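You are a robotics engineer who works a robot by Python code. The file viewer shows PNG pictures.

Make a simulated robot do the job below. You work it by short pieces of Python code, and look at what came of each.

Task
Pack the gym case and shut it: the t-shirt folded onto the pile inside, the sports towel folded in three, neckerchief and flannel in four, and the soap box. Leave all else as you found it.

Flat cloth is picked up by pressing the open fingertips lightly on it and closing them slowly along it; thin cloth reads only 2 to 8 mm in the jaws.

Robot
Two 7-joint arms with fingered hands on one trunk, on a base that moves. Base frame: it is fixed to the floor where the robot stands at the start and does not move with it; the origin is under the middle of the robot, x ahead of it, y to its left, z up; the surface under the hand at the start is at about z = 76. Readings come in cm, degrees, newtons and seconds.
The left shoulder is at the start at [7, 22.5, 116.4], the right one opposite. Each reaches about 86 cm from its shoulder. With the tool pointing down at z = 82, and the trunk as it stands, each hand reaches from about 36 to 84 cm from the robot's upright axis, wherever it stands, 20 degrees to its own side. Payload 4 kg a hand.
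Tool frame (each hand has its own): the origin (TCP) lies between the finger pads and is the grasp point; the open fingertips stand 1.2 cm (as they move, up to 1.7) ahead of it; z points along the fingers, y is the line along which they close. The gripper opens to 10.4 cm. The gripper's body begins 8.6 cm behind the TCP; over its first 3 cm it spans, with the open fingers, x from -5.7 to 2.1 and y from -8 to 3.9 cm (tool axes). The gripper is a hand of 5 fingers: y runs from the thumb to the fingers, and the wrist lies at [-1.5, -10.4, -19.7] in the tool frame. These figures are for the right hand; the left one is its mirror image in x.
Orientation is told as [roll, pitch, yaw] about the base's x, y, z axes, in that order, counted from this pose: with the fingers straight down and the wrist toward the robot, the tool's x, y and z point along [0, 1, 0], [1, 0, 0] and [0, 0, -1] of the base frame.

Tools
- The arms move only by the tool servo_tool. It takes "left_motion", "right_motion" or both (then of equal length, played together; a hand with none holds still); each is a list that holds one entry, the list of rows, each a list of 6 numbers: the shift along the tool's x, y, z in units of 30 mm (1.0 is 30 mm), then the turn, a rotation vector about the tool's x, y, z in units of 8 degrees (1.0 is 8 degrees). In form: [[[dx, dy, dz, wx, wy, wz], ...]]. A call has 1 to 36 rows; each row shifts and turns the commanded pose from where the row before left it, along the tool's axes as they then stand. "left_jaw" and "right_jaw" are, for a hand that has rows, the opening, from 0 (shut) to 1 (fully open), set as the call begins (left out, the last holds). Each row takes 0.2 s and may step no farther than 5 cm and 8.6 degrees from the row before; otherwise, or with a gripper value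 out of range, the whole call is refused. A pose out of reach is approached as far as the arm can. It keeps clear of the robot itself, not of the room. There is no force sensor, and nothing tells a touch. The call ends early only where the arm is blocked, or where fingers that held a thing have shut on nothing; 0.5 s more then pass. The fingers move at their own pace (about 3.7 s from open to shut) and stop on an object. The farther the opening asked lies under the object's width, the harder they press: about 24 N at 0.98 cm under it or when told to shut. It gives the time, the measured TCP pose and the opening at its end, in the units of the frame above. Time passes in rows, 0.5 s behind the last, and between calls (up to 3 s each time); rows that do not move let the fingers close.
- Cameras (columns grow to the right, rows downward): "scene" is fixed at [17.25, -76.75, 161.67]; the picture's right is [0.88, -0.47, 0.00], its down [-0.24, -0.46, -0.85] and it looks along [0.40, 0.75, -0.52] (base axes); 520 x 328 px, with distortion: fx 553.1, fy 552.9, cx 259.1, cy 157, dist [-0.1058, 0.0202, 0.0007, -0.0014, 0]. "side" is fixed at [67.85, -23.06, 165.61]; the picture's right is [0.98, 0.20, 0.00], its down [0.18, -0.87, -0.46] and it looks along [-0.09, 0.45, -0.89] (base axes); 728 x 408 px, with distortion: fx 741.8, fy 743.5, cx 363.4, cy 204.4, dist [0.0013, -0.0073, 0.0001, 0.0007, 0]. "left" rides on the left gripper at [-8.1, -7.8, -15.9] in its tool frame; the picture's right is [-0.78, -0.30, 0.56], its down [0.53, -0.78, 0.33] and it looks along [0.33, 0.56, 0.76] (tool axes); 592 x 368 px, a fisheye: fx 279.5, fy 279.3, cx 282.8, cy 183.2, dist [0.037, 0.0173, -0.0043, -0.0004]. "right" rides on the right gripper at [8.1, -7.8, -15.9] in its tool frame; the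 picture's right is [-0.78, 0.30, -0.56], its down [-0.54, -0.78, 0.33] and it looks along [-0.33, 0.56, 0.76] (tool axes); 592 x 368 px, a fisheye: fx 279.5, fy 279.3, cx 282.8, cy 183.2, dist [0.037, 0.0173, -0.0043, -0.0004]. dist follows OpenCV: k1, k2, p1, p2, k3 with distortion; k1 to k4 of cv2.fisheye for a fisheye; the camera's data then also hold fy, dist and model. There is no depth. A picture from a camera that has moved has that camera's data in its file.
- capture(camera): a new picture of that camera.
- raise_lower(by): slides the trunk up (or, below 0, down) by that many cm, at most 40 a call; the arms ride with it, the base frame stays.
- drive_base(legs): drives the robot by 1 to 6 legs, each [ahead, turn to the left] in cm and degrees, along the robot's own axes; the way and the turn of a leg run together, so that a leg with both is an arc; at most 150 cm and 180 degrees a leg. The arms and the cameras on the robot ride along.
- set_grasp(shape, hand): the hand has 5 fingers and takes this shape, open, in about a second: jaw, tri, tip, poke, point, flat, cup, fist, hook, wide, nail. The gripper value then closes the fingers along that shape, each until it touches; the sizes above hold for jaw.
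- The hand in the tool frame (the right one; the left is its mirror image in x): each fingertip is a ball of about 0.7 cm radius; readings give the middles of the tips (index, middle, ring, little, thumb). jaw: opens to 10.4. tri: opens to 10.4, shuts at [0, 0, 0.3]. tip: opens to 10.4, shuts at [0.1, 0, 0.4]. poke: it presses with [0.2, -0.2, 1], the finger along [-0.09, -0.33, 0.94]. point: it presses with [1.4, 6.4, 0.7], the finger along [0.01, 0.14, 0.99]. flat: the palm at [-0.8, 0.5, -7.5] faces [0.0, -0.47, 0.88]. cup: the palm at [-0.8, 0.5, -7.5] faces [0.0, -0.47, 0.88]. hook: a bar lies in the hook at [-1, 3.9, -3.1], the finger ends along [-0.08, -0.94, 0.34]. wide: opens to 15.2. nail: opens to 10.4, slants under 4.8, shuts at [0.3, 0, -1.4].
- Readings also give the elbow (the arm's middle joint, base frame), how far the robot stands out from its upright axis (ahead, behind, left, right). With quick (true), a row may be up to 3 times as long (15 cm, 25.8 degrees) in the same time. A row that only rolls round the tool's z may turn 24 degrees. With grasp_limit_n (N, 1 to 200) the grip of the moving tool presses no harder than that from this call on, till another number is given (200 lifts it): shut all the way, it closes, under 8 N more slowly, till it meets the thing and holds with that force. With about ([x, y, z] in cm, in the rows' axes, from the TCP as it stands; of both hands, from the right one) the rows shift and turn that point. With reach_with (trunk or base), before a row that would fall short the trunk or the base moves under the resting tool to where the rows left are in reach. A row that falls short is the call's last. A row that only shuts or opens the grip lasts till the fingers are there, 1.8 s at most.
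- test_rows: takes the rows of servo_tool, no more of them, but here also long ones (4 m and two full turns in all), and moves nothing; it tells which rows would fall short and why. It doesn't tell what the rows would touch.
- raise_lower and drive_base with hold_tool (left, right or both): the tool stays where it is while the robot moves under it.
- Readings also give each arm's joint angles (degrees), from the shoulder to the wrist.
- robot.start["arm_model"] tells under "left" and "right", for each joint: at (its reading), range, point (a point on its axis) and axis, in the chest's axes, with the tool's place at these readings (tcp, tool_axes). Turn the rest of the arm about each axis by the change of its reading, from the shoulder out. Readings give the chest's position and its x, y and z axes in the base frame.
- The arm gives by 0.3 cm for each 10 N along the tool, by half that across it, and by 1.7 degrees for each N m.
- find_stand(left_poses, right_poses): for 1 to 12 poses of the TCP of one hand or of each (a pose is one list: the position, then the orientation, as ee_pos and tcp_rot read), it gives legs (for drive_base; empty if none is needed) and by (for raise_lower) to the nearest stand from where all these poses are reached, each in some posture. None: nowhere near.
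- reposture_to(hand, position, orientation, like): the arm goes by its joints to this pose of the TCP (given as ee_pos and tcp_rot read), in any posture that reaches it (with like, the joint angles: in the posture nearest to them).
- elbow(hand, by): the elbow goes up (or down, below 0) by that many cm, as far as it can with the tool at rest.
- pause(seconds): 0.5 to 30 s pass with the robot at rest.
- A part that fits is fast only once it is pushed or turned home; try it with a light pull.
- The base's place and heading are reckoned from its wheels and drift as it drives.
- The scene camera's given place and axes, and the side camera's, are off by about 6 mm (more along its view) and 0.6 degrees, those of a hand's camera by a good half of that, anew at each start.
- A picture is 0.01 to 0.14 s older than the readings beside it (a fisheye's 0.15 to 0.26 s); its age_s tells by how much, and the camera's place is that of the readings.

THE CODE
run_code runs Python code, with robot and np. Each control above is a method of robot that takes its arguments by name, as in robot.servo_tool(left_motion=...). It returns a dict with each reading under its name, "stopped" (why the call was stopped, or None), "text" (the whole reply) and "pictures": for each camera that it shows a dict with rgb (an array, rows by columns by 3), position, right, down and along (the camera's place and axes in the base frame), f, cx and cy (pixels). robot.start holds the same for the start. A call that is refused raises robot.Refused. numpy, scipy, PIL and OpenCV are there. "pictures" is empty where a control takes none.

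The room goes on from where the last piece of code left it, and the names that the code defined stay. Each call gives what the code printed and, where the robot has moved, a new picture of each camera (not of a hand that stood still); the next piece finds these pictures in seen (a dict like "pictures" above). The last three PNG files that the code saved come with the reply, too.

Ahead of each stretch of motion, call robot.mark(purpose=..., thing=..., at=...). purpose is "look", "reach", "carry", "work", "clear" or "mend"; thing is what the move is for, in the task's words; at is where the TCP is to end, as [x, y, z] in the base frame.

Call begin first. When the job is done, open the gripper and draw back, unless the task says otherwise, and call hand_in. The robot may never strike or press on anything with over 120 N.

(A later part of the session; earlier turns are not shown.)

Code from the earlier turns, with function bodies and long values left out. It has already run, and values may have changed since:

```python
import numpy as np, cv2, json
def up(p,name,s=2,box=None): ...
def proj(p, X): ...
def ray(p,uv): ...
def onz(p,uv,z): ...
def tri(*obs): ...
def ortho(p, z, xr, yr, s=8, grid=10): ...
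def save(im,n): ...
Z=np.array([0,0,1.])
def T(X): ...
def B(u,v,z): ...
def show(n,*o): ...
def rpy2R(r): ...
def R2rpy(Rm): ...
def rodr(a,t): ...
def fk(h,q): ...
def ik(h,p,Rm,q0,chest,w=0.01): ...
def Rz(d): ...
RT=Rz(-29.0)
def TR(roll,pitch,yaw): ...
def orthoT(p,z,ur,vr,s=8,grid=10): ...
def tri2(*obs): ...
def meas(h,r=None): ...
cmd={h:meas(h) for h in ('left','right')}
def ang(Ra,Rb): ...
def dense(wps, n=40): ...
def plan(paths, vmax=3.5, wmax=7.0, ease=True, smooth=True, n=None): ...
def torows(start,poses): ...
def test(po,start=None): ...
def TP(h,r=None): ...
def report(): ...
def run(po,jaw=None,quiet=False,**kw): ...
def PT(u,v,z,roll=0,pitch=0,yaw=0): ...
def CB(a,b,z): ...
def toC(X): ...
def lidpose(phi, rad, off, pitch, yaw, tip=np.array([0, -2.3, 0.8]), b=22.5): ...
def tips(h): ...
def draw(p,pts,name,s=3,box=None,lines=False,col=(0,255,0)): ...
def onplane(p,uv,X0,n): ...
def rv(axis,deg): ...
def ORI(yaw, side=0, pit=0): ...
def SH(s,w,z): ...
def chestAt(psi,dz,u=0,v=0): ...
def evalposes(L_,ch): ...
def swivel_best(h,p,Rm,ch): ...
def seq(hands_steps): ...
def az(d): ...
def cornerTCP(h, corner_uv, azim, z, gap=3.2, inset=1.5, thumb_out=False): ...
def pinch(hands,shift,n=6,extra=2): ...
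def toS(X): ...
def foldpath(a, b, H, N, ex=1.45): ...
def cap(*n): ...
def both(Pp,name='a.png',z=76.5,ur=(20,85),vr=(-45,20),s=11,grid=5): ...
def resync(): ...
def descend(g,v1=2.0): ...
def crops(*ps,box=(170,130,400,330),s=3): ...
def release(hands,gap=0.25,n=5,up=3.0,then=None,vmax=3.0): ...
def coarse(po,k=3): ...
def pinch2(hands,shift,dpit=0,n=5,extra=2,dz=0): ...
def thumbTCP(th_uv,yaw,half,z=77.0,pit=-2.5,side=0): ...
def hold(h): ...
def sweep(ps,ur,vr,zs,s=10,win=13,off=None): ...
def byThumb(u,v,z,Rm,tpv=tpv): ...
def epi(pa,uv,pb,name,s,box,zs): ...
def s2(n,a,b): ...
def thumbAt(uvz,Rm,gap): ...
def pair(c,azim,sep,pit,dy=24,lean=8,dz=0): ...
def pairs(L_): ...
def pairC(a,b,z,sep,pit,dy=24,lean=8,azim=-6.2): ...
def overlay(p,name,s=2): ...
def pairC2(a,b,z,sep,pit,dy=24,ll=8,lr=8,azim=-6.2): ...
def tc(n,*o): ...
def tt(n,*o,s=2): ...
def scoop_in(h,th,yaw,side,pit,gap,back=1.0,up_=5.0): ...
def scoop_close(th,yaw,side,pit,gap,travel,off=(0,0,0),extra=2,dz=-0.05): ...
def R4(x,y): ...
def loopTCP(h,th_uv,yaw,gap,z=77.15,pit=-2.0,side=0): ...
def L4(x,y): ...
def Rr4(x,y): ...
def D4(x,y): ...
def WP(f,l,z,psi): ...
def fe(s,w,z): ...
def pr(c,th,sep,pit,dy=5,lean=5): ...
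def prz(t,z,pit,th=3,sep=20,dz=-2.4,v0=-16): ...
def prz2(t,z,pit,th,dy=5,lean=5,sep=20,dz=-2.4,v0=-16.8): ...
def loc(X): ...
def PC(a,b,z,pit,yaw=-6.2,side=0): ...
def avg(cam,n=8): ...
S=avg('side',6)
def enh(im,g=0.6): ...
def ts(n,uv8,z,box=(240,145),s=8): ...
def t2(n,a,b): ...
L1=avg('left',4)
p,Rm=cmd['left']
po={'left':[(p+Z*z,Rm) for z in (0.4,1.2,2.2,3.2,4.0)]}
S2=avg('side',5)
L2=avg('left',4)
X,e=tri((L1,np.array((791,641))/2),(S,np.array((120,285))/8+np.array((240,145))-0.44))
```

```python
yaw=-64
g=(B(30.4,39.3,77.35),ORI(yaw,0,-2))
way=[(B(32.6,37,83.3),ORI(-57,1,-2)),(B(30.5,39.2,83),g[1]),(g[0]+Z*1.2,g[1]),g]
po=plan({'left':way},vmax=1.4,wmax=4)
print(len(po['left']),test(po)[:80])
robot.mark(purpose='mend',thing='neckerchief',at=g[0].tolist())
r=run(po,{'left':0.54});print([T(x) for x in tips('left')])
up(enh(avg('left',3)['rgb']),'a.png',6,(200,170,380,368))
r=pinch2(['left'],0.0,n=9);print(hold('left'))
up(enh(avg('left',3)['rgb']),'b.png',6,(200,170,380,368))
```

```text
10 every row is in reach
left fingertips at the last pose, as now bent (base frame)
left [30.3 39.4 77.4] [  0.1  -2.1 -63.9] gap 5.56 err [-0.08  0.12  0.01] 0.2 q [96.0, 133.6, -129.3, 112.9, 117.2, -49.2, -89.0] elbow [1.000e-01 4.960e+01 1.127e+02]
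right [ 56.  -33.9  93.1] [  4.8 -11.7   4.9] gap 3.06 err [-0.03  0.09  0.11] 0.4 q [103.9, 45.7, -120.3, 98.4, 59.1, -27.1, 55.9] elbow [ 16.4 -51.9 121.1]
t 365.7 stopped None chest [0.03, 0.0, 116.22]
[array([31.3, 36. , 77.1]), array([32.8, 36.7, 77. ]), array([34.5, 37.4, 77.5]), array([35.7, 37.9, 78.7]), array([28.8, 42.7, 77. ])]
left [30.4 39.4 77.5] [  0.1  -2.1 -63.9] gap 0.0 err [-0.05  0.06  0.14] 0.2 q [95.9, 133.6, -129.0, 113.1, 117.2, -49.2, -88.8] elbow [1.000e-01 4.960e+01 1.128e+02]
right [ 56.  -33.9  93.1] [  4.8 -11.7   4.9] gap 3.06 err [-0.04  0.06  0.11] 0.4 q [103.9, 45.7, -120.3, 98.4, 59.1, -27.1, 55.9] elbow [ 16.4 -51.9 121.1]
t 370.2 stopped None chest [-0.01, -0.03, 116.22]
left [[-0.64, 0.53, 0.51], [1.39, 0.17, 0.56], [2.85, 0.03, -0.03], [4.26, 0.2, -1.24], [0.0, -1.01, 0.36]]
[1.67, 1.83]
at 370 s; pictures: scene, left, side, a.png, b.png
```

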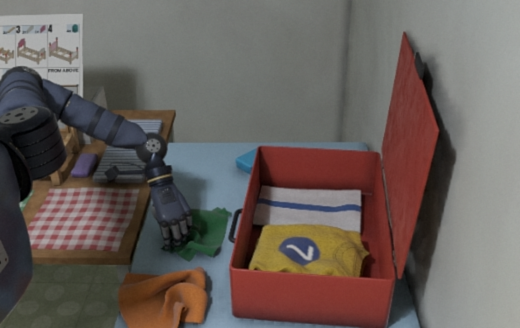

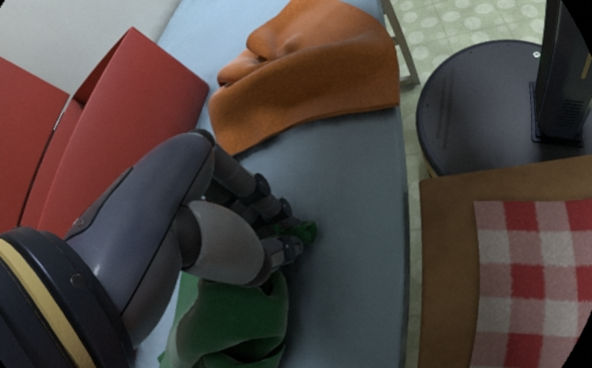

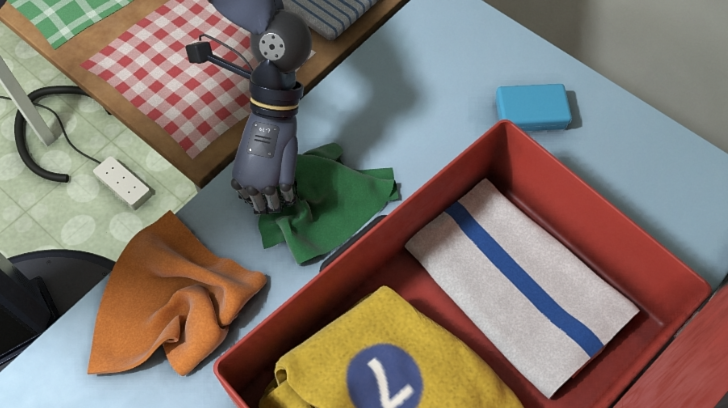

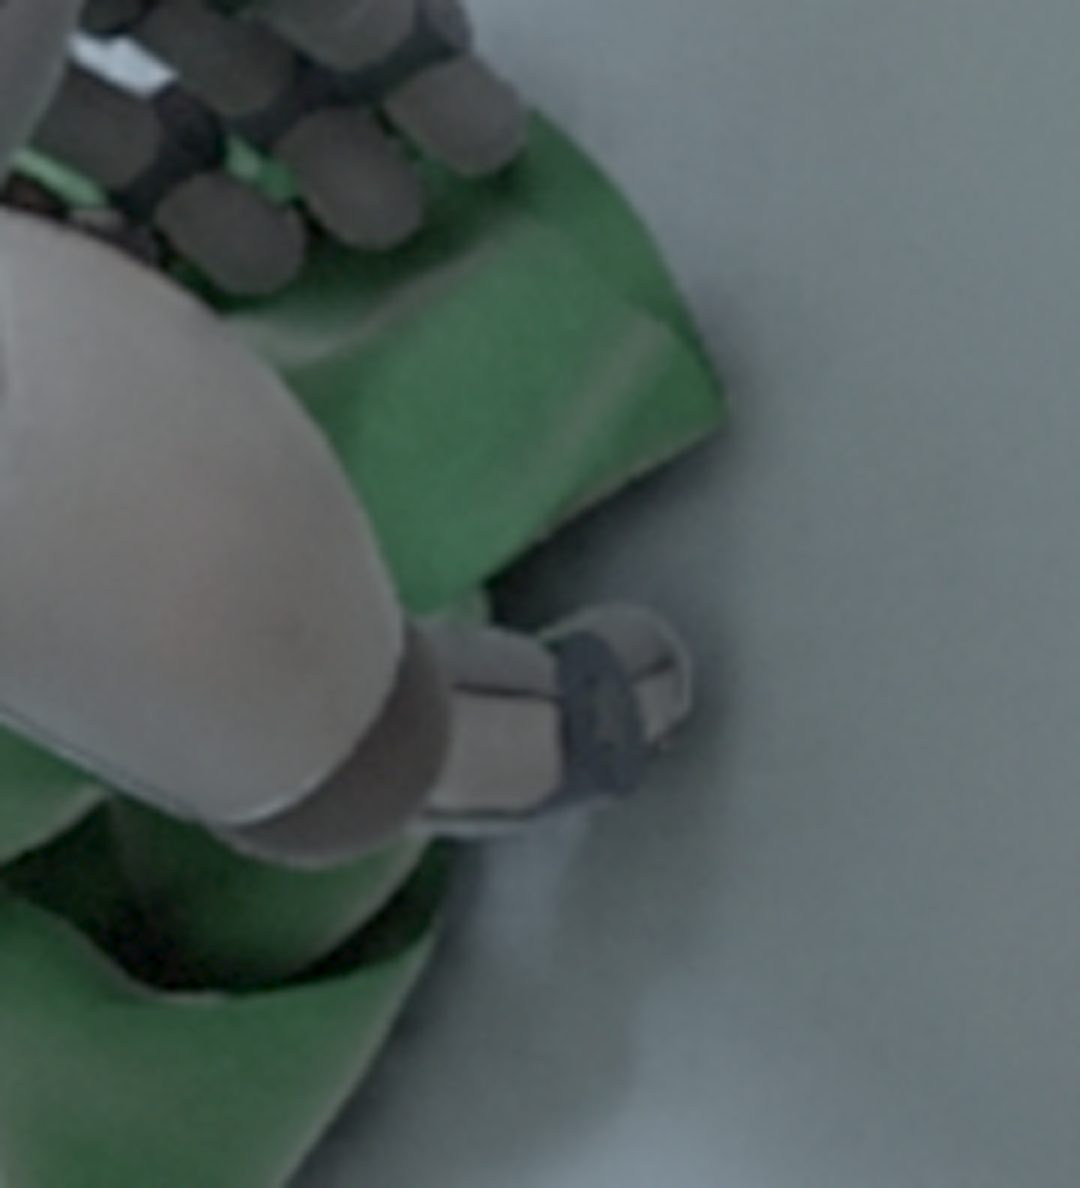

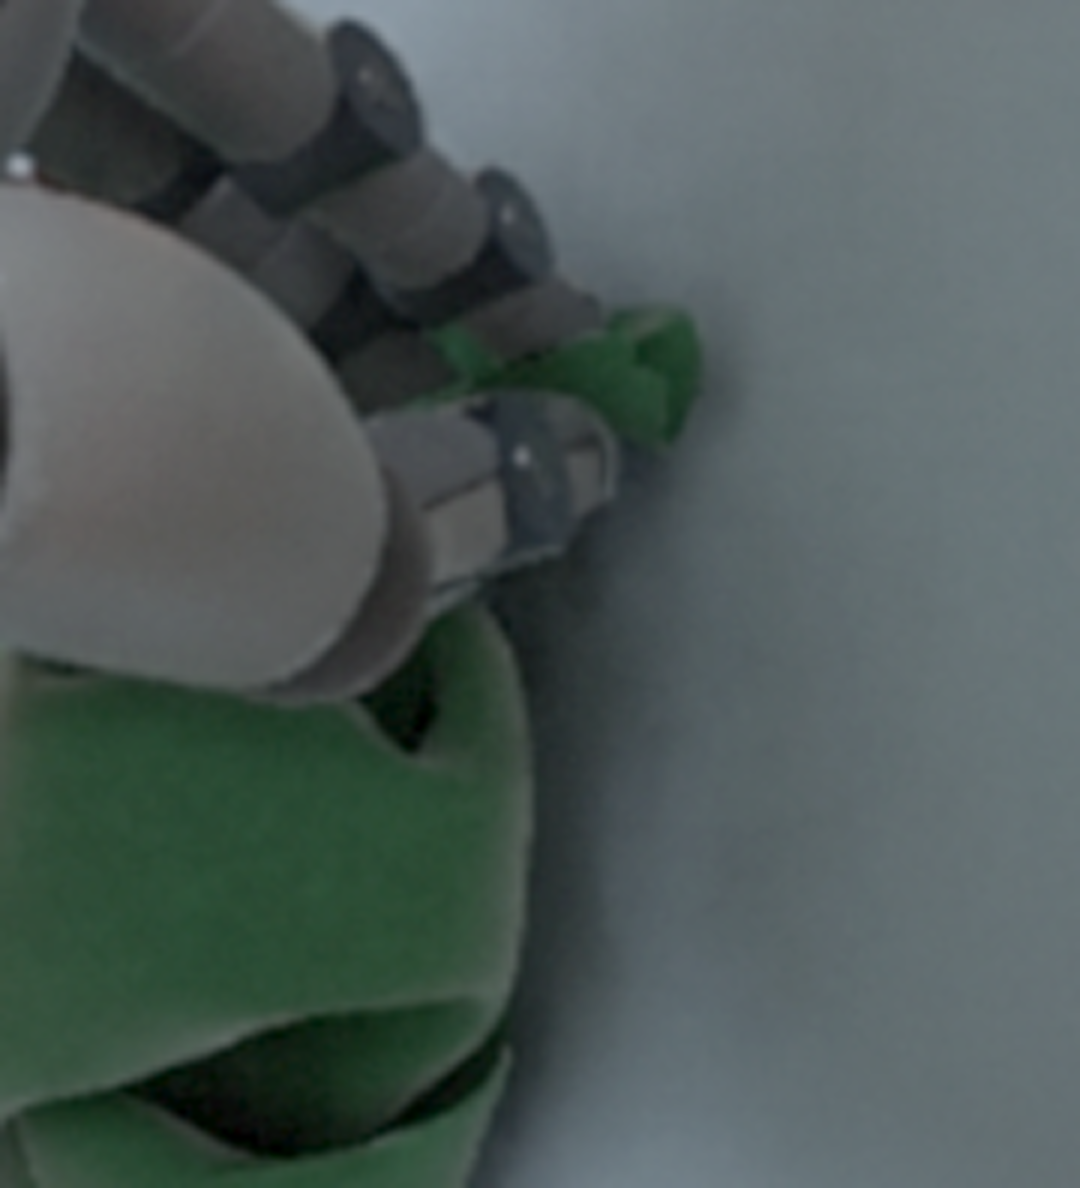

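```python
way=[(B(31,39.8,82),ORI(-60,0,-2)),(B(35,41.5,96),ORI(-42,0,-5)),(B(41,39,113),ORI(-28,0,-18)),(B(47,24,124),ORI(-24,0,-25)),(B(51,1,123),ORI(-26,0,-25))]
po=plan({'left':way},vmax=3.2,wmax=6.5)
print(len(po['left']),test(po)[:300])
```

```text
29 every row is in reach
left fingertips at the last pose, as now bent (base frame): [[45.0, -24.6, 122.8], [46.4, -23.2, 122.7], [47.4, -22.1, 123.1], [48.4, -20.9, 124.2], [44.6, -23.0, 122.4]]
at 370 s; pictures: scene, side
```

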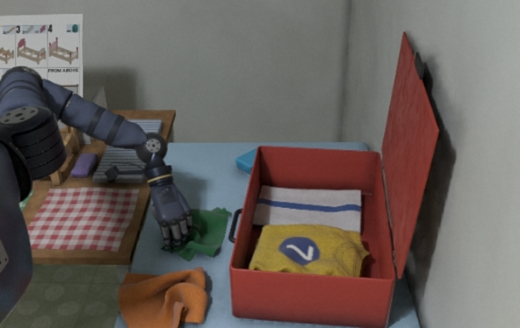

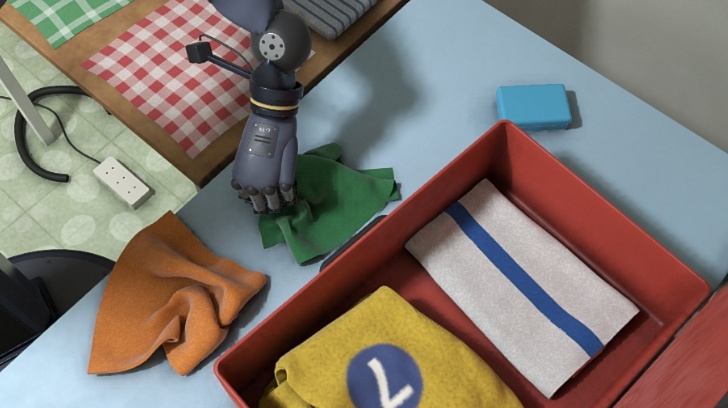

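```python
way=[(B(31,39.8,82),ORI(-60,0,-2)),(B(35,41.5,96),ORI(-42,0,-5)),(B(38.5,40,112),ORI(-30,0,-15)),(B(40,34,121),ORI(-28,0,-20))]
po=plan({'left':way},vmax=3.0,wmax=6.5)
print(len(po['left']),test(po)[:30])
robot.mark(purpose='carry',thing='neckerchief',at=way[-1][0].tolist())
r=run(po);print(hold('left'))
P=cap();up(enh(P['side']['rgb'],.8),'a.png');up(enh(P['scene']['rgb'],.7),'b.png',4,(90,0,330,328));up(enh(P['left']['rgb'],.7),'c.png')
```

```text
18 every row is in reach
left fin
left [ 39.9  34.1 121.1] [  0.  -20.1 -28.3] gap 0.0 err [-0.11  0.1   0.06] 0.3 q [84.6, 133.6, -46.4, 125.0, 128.9, -62.7, -10.7] elbow [ -0.   49.6 120.1]
right [ 56.  -33.9  93.1] [  4.8 -11.7   4.9] gap 3.06 err [-0.02  0.07  0.1 ] 0.4 q [103.2, 45.6, -120.1, 98.3, 58.1, -26.9, 56.5] elbow [ 16.5 -51.9 121.3]
t 374.3 stopped None chest [0.03, -0.03, 116.72]
[1.67, 1.83]
at 375 s; pictures: scene, left, side, a.png, b.png, c.png
```

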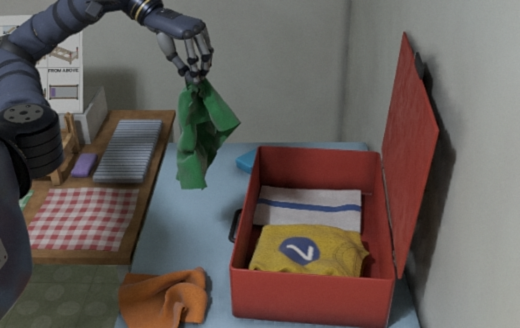

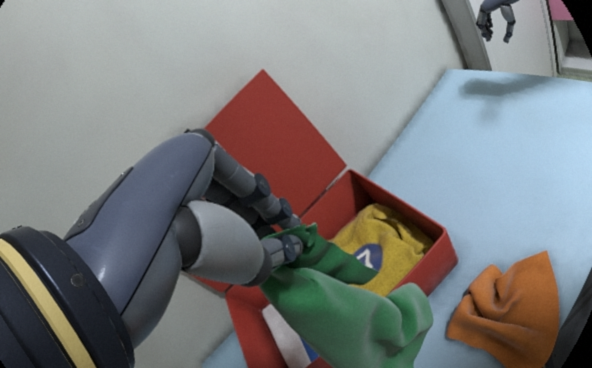

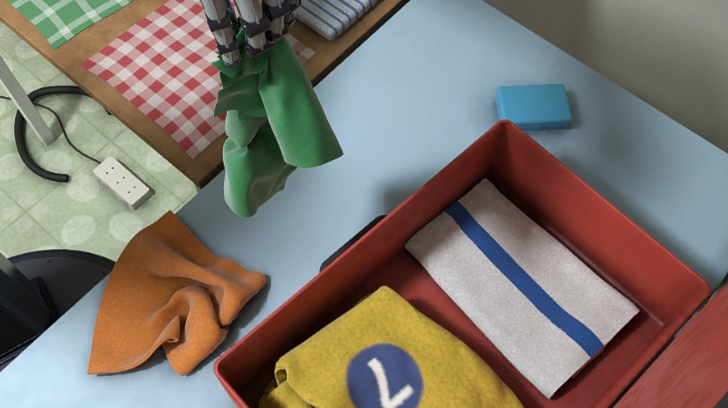

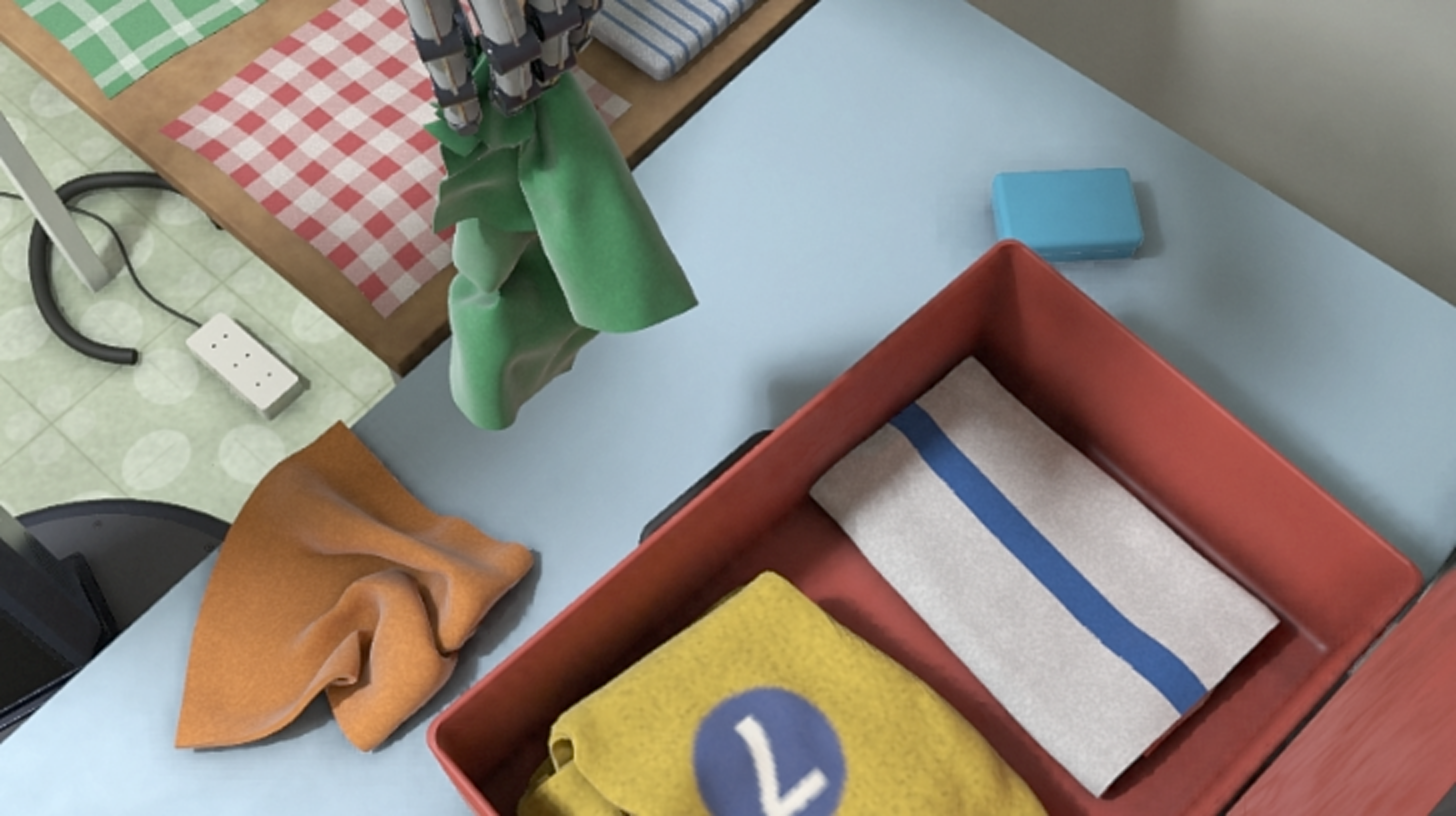

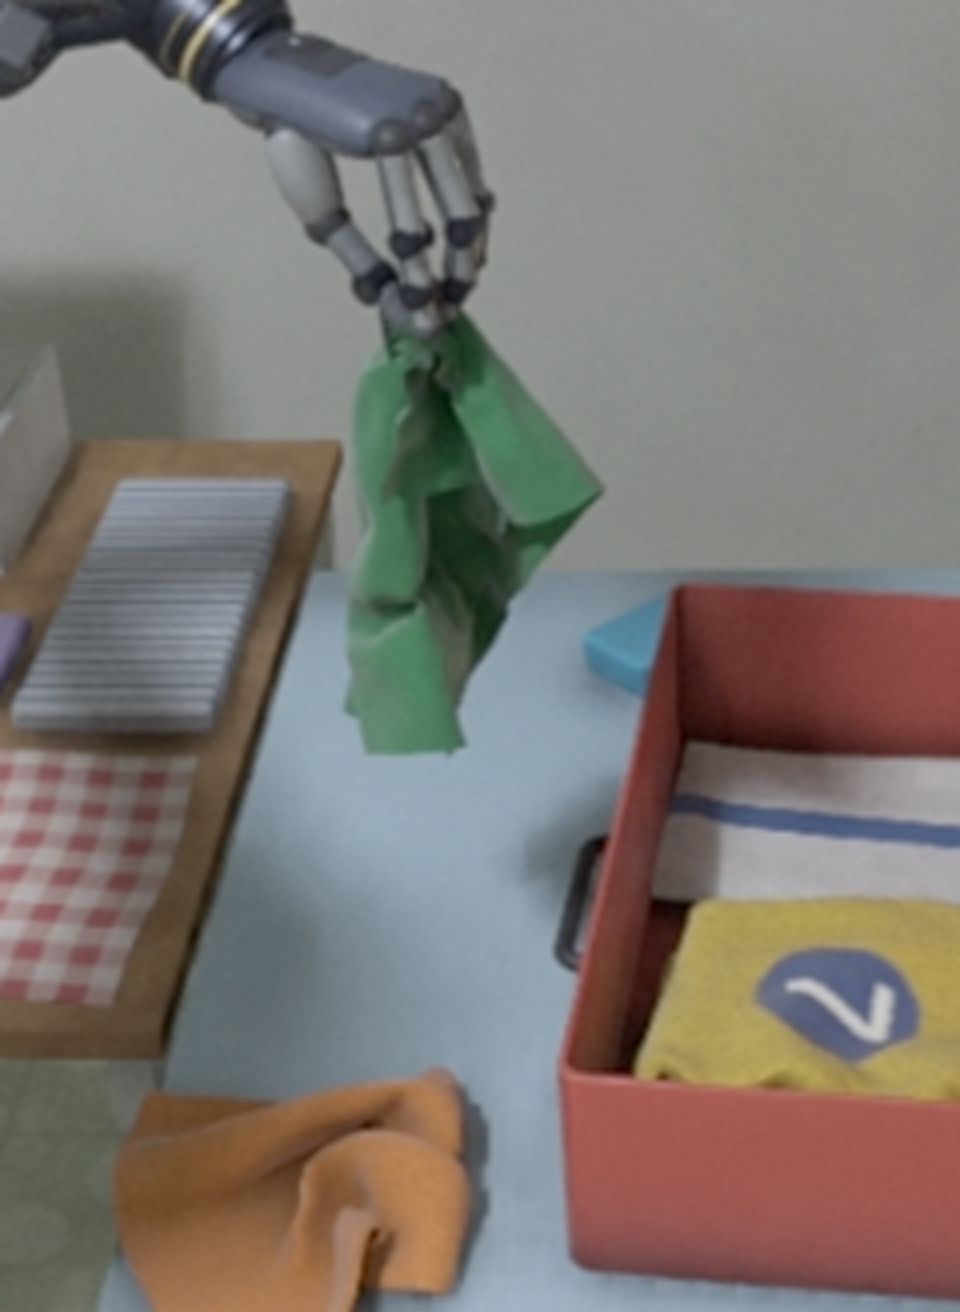

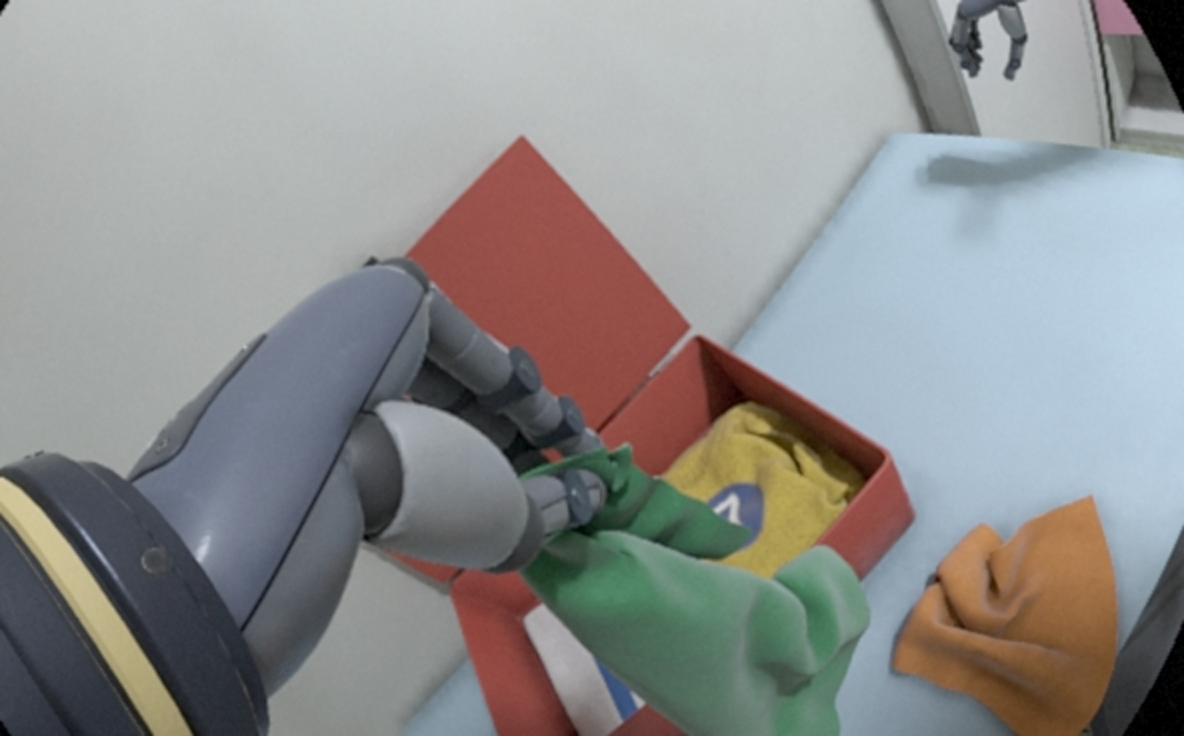

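```python
S3=avg('side',8);Sc3=avg('scene',10);L3=avg('left',4);R3=avg('right',3)
up(enh(S3['rgb']),'a.png',7,(200,30,360,225));up(enh(Sc3['rgb']),'b.png',11,(165,70,250,195));up(enh(L3['rgb']),'c.png',6,(250,210,440,368))
```

```text
at 378 s; pictures: a.png, b.png, c.png
```

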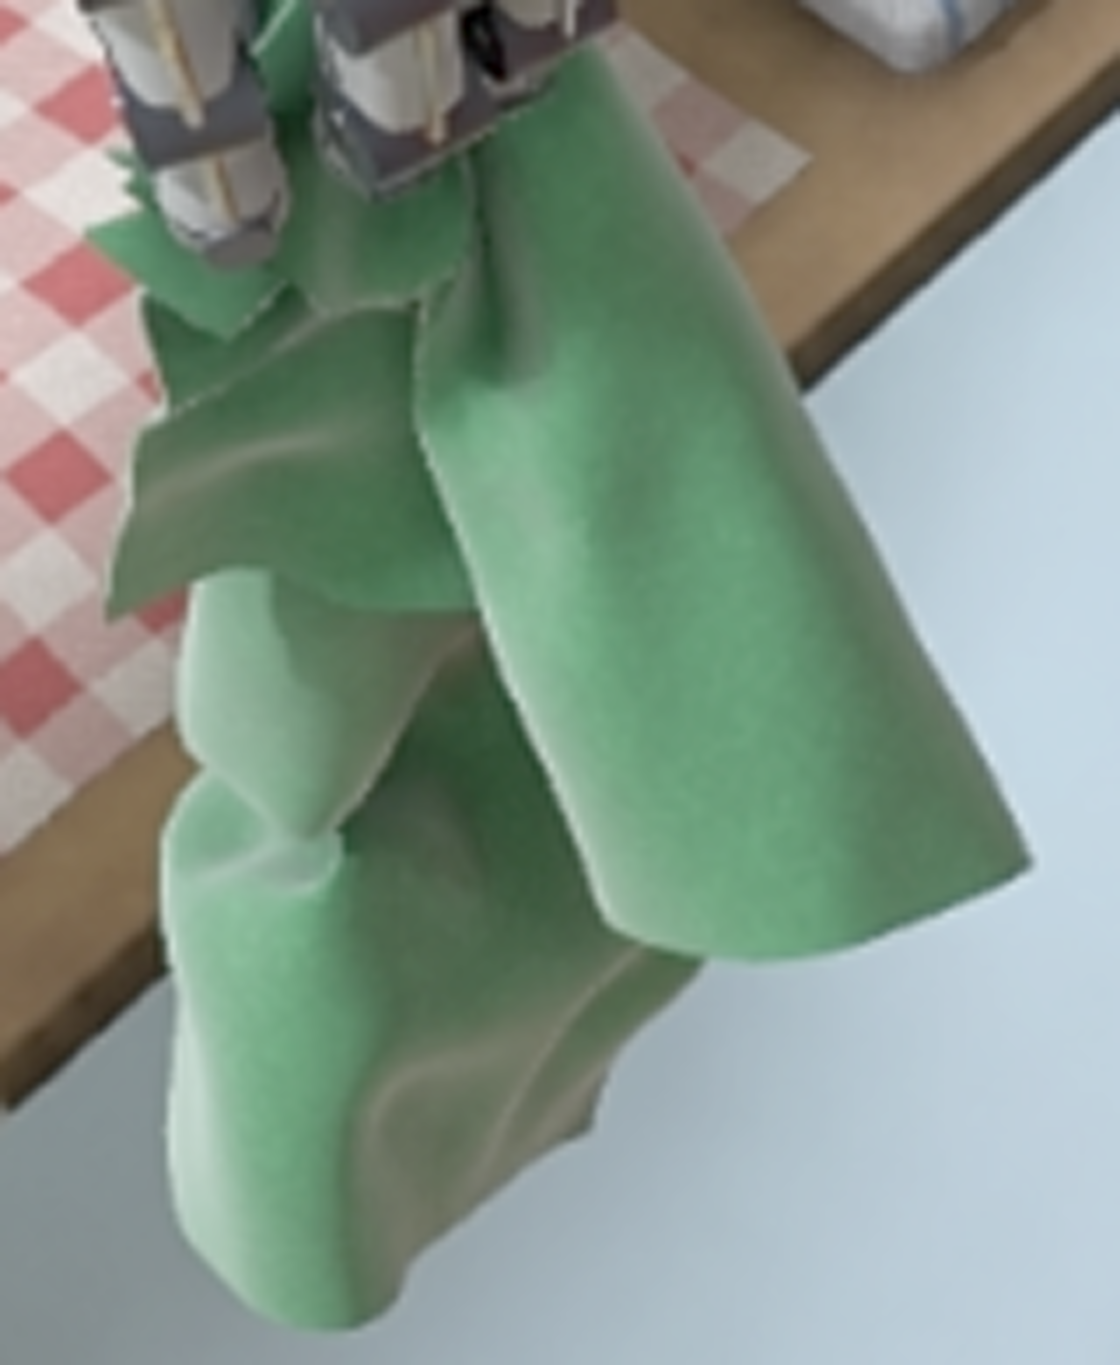

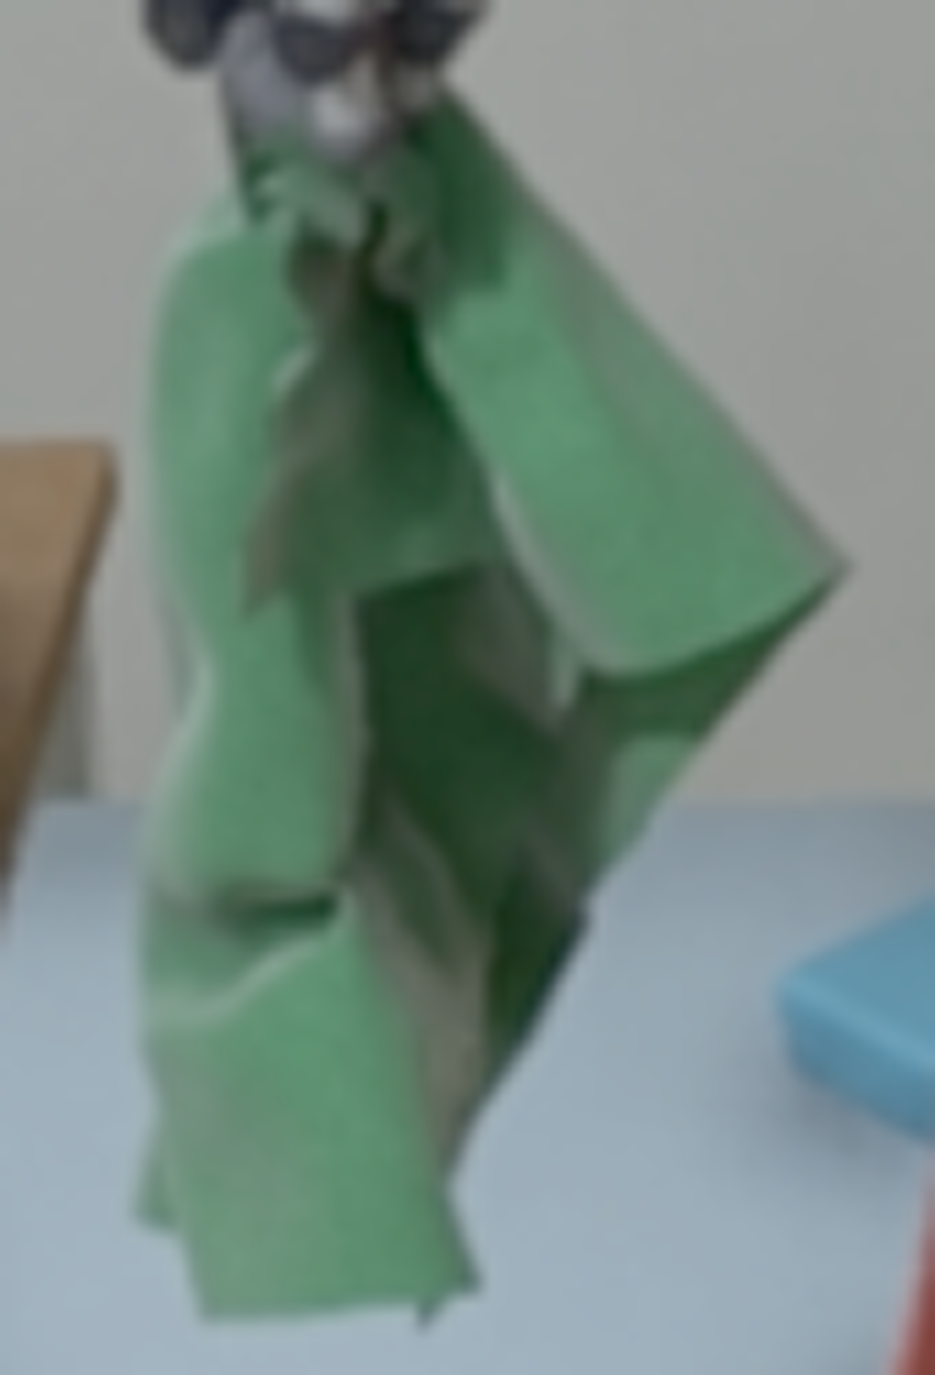

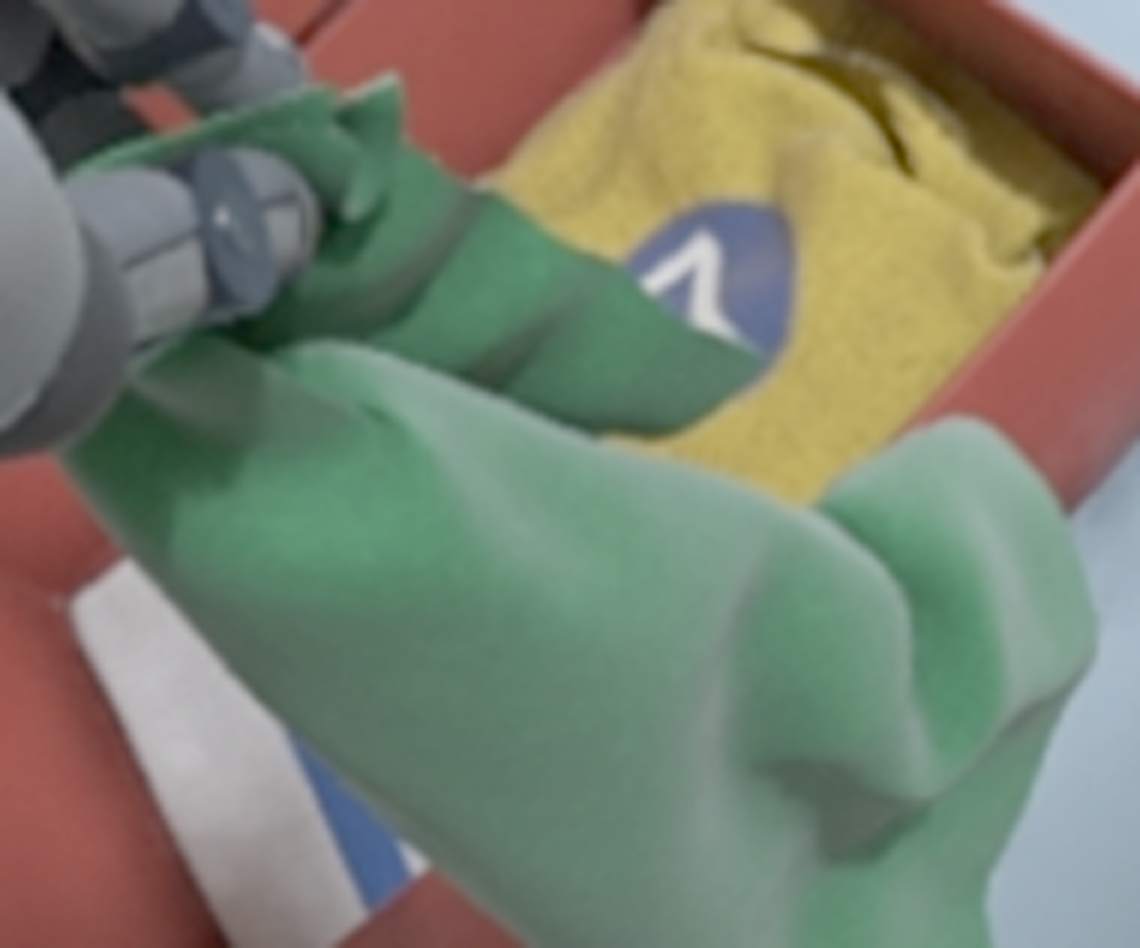

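```python
def px(uv,s,box): return np.array(uv,float)/s+np.array(box[:2])-0.5+0.5/s
sS=lambda uv:(S3,px(uv,7,(200,30)));sC=lambda uv:(Sc3,px(uv,11,(165,70)));sL_=lambda uv:(L3,px(uv,6,(250,210)))
def t3(n,*o):
    X,e=tri(*o);print(n,T(X),e,'rel',np.round(T(X)-T(meas('left')[0]),1));return T(X)
t3('A s-c',sS((108,618)),sC((250,610)));t3('A s-l',sS((108,618)),sL_((772,360)));t3('A c-l',sC((250,610)),sL_((772,360)))
t3('e1 s-l',sS((140,435)),sL_((615,262)));t3('e1 s-c',sS((140,435)),sC((275,430)))
t3('e1b s-l',sS((165,410)),sL_((495,192)))
t3('e2 s-c',sS((240,568)),sC((315,562)));t3('e2 s-l',sS((240,568)),sL_((680,425)))
t3('e2b s-c',sS((345,602)),sC((355,600)));t3('e2c s-c',sS((475,608)),sC((490,560)))
t3('fold tip',sS((1032,862)),sC((852,567)));t3('fold',sS((610,915)),sC((600,668)))
t3('bottom',sS((330,1330)),sC((300,1320)));t3('bottom2',sS((592,1130)),sC((480,1285)))
t3('index',sS((225,235)),sC((345,125)));print([T(x) for x in tips('left')])
```

```text
A s-c [ 37.6  31.5 113.5] [0.21, 0.21] rel [-2.3 -2.6 -7.6]
A s-l [ 37.5  31.7 113. ] [0.04, 0.04] rel [-2.4 -2.4 -8.1]
A c-l [ 37.3  31.8 113.5] [0.06, 0.06] rel [-2.6 -2.3 -7.6]
e1 s-l [ 38.1  32.2 116.5] [0.15, 0.15] rel [-1.8 -1.9 -4.6]
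e1 s-c [ 38.   32.4 116.5] [0.12, 0.12] rel [-1.9 -1.7 -4.6]
e1b s-l [ 39.1  32.3 118. ] [0.07, 0.07] rel [-0.8 -1.8 -3.1]
e2 s-c [ 38.5  33.  113.7] [0.15, 0.15] rel [-1.4 -1.1 -7.4]
e2 s-l [ 38.1  33.2 112.9] [0.03, 0.03] rel [-1.8 -0.9 -8.2]
e2b s-c [ 39.   34.  112.5] [0.18, 0.18] rel [-0.9 -0.1 -8.6]
e2c s-c [ 41.   34.5 113.2] [0.14, 0.14] rel [ 1.1  0.4 -7.9]
fold tip [ 47.5  37.1 111.5] [0.22, 0.22] rel [ 7.6  3.  -9.6]
fold [ 43.6  33.4 111.2] [0.56, 0.56] rel [ 3.7 -0.7 -9.9]
bottom [38.6 30.6 99.1] [1.3, 1.3] rel [ -1.3  -3.5 -22. ]
bottom2 [40.  35.5 97.3] [0.16, 0.16] rel [  0.1   1.4 -23.8]
index [ 39.7  33.  121.6] [0.49, 0.49] rel [-0.2 -1.1  0.5]
[array([ 40.2,  33.2, 120.8]), array([ 40.9,  35.2, 120.6]), array([ 41.3,  36.6, 121.1]), array([ 41.7,  38. , 122.3]), array([ 39.2,  34.5, 120.4])]
at 378 s; pictures: none, as the robot has not moved
```

```python
def HS(h,azim,tilt=0,spin=0):
    # handshake pose: tool z horizontal toward azim (tilt>0: pointing down a bit); index finger on top
    if h=='right': return ORI(azim-90,90-tilt,0)@rv([0,0,1],spin)
    return ORI(azim+90,-(90-tilt),0)@rv([0,0,1],spin)
print((RT.T@HS('right',52)).round(2));print((RT.T@HS('left',-52)).round(2))
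for Lp_,ly in (((56,-2,127),-15),((56,-2,124),-28),((58,0,124),-5),((54,4,124),-10)):
    d=ly+28.3;rel=Rz(d)@np.array([-0.5,-0.8,-5.9])
    G=np.array(Lp_)+rel;a_=39+d
    print(Lp_,ly,G.round(1),a_)
    evalposes([('L','left',B(*Lp_),ORI(ly,0,-20)),('R','right',B(*G),HS('right',a_,0)),('Rpre','right',B(*(G-az(a_)*9)),HS('right',a_,0))],chestAt(-17,0))
```

```text
[[ 0.    0.79  0.62]
 [ 0.   -0.62  0.79]
 [ 1.    0.   -0.  ]]
[[-0.    0.79  0.62]
 [ 0.    0.62 -0.79]
 [-1.    0.   -0.  ]]
(56, -2, 127) -15 [ 55.7  -2.9 121.1] 52.3
  L         left   e=0.0 mg=11 q=[105, 37, -59, 109, 59, -104, 61] elbow=[ 43.7  29.3 124.7] wrist=[ 40.4   3.7 142. ]
  R         right  e=0.0 mg=27 q=[54, 4, -48, 116, 1, -66, 129] elbow=[ 26.1 -32.6  98.1] wrist=[ 35.4 -12.1 119.6]
  Rpre      right  e=0.0 mg=13 q=[44, 10, -36, 131, 10, -71, 118] elbow=[ 21.7 -34.9  94.1] wrist=[ 29.9 -19.2 119.6]
(56, -2, 124) -28 [ 55.5  -2.8 118.1] 39.3
  L         left   e=0.0 mg=23 q=[99, 43, -57, 113, 64, -92, 52] elbow=[ 43.   32.8 121.6] wrist=[ 42.1   7.1 139. ]
  R         right  e=0.0 mg=26 q=[56, 3, -60, 116, -16, -79, 143] elbow=[ 26.9 -31.9  99. ] wrist=[ 33.6  -7.2 116.6]
  Rpre      right  e=0.0 mg=10 q=[46, 9, -52, 134, -15, -84, 133] elbow=[ 22.3 -34.2  94.4] wrist=[ 26.7 -12.9 116.6]
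(58, 0, 124) -5 [ 57.9  -0.9 118.1] 62.3
  L         left   e=0.0 mg=6 q=[101, 37, -60, 110, 52, -109, 66] elbow=[ 44.2  29.3 122.8] wrist=[ 41.6   2.9 139. ]
  R         right  e=0.0 mg=29 q=[52, 6, -48, 109, 11, -50, 122] elbow=[ 25.2 -33.2  97.2] wrist=[ 39.4 -13.5 116.6]
  Rpre      right  e=0.0 mg=23 q=[40, 9, -32, 121, 24, -56, 104] elbow=[ 20.3 -34.3  92.6] wrist=[ 35.3 -21.5 116.6]
(54, 4, 124) -10 [ 53.8   3.1 118.1] 57.3
  L         left   e=0.0 mg=7 q=[102, 46, -57, 121, 61, -108, 65] elbow=[ 42.1  34.4 122.5] wrist=[ 38.    8.3 139. ]
  R         right  e=0.0 mg=24 q=[52, 1, -56, 115, -3, -63, 133] elbow=[ 26.  -30.5  97. ] wrist=[ 34.3  -7.9 116.6]
  Rpre      right  e=0.0 mg=13 q=[35, 1, -38, 131, 5, -67, 110] elbow=[ 19.7 -28.8  90.3] wrist=[ 29.5 -15.4 116.6]
at 378 s; pictures: none, as the robot has not moved
```

```python
Lp_=np.array((59,1,123.));ly=-24;d=ly+28.3;G=Lp_+Rz(d)@np.array([-0.5,-0.8,-5.9]);a_=39+d
Rg=HS('right',a_,0);pre=G-az(a_)*8.5+az(a_-90)*1.0
wl=[(B(46,22,123.5),ORI(-27,0,-20)),(B(55,7,123.2),ORI(-25,0,-20)),(B(*Lp_),ORI(ly,0,-20))]
wr=[(B(54,-28,101),ORI(-8,35,-8)),(B(52,-16,112),ORI(-35,72,-3)),(B(*pre),Rg)]
po=plan({'left':wl,'right':wr},vmax=2.6,wmax=6.5)
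ex={'left':po['left']+[po['left'][-1]]*3,'right':po['right']+[(B(*(pre+az(a_)*k)),Rg) for k in (3,6,9)]}
print(len(po['left']),test(ex))
```

```text
19 every row is in reach
left fingertips at the last pose, as now bent (base frame): [[51.9, -28.4, 122.8], [53.3, -27.1, 122.7], [54.3, -25.9, 123.1], [55.3, -24.7, 124.2], [51.5, -26.9, 122.4]]
right fingertips at the last pose, as now bent (base frame): [[53.0, -31.0, 117.8], [53.0, -31.1, 116.1], [52.7, -31.2, 114.5], [51.5, -31.7, 112.9], [51.8, -26.5, 117.2]]
at 378 s; pictures: scene, side
```

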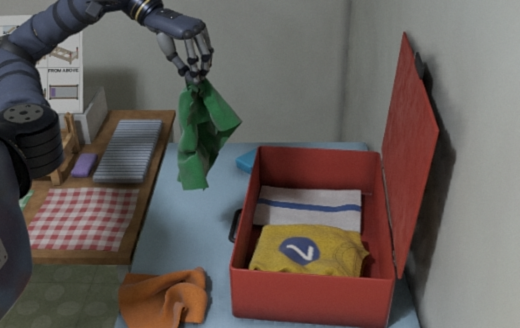

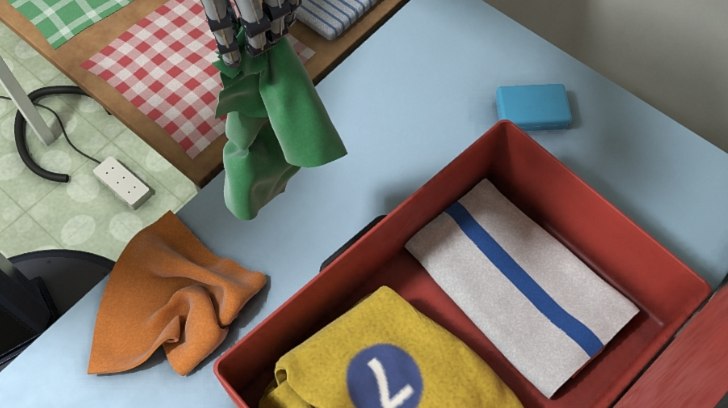

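```python
robot.mark(purpose='reach',thing='neckerchief',at=B(*G).tolist())
r=run(po,{'right':0.36});print(hold('left'))
Sc3=avg('scene',8);L3=avg('left',4);R3=avg('right',4)
up(enh(Sc3['rgb'],.7),'a.png',3);up(enh(L3['rgb'],.7),'b.png');up(enh(R3['rgb'],.7),'c.png')
```

```text
left [ 58.9   1.1 123. ] [ -0.1 -20.  -24. ] gap 0.0 err [-0.07  0.1   0.04] 0.1 q [-21.6, 137.9, 44.7, 111.7, 86.9, -46.6, 62.4] elbow [ 29.6  36.5 139.4]
right [ 53.   -6.3 117.2] [ 89.7  -0.1 -46.6] gap 3.52 err [-0.03  0.14  0.05] 0.3 q [61.4, 16.6, -64.6, 124.7, -7.9, -76.6, 150.8] elbow [ 25.3 -39.3 101.6]
t 381.8 stopped None chest [0.07, -0.01, 116.28]
[1.67, 1.83]
at 383 s; pictures: scene, right, left, side, a.png, b.png, c.png
```

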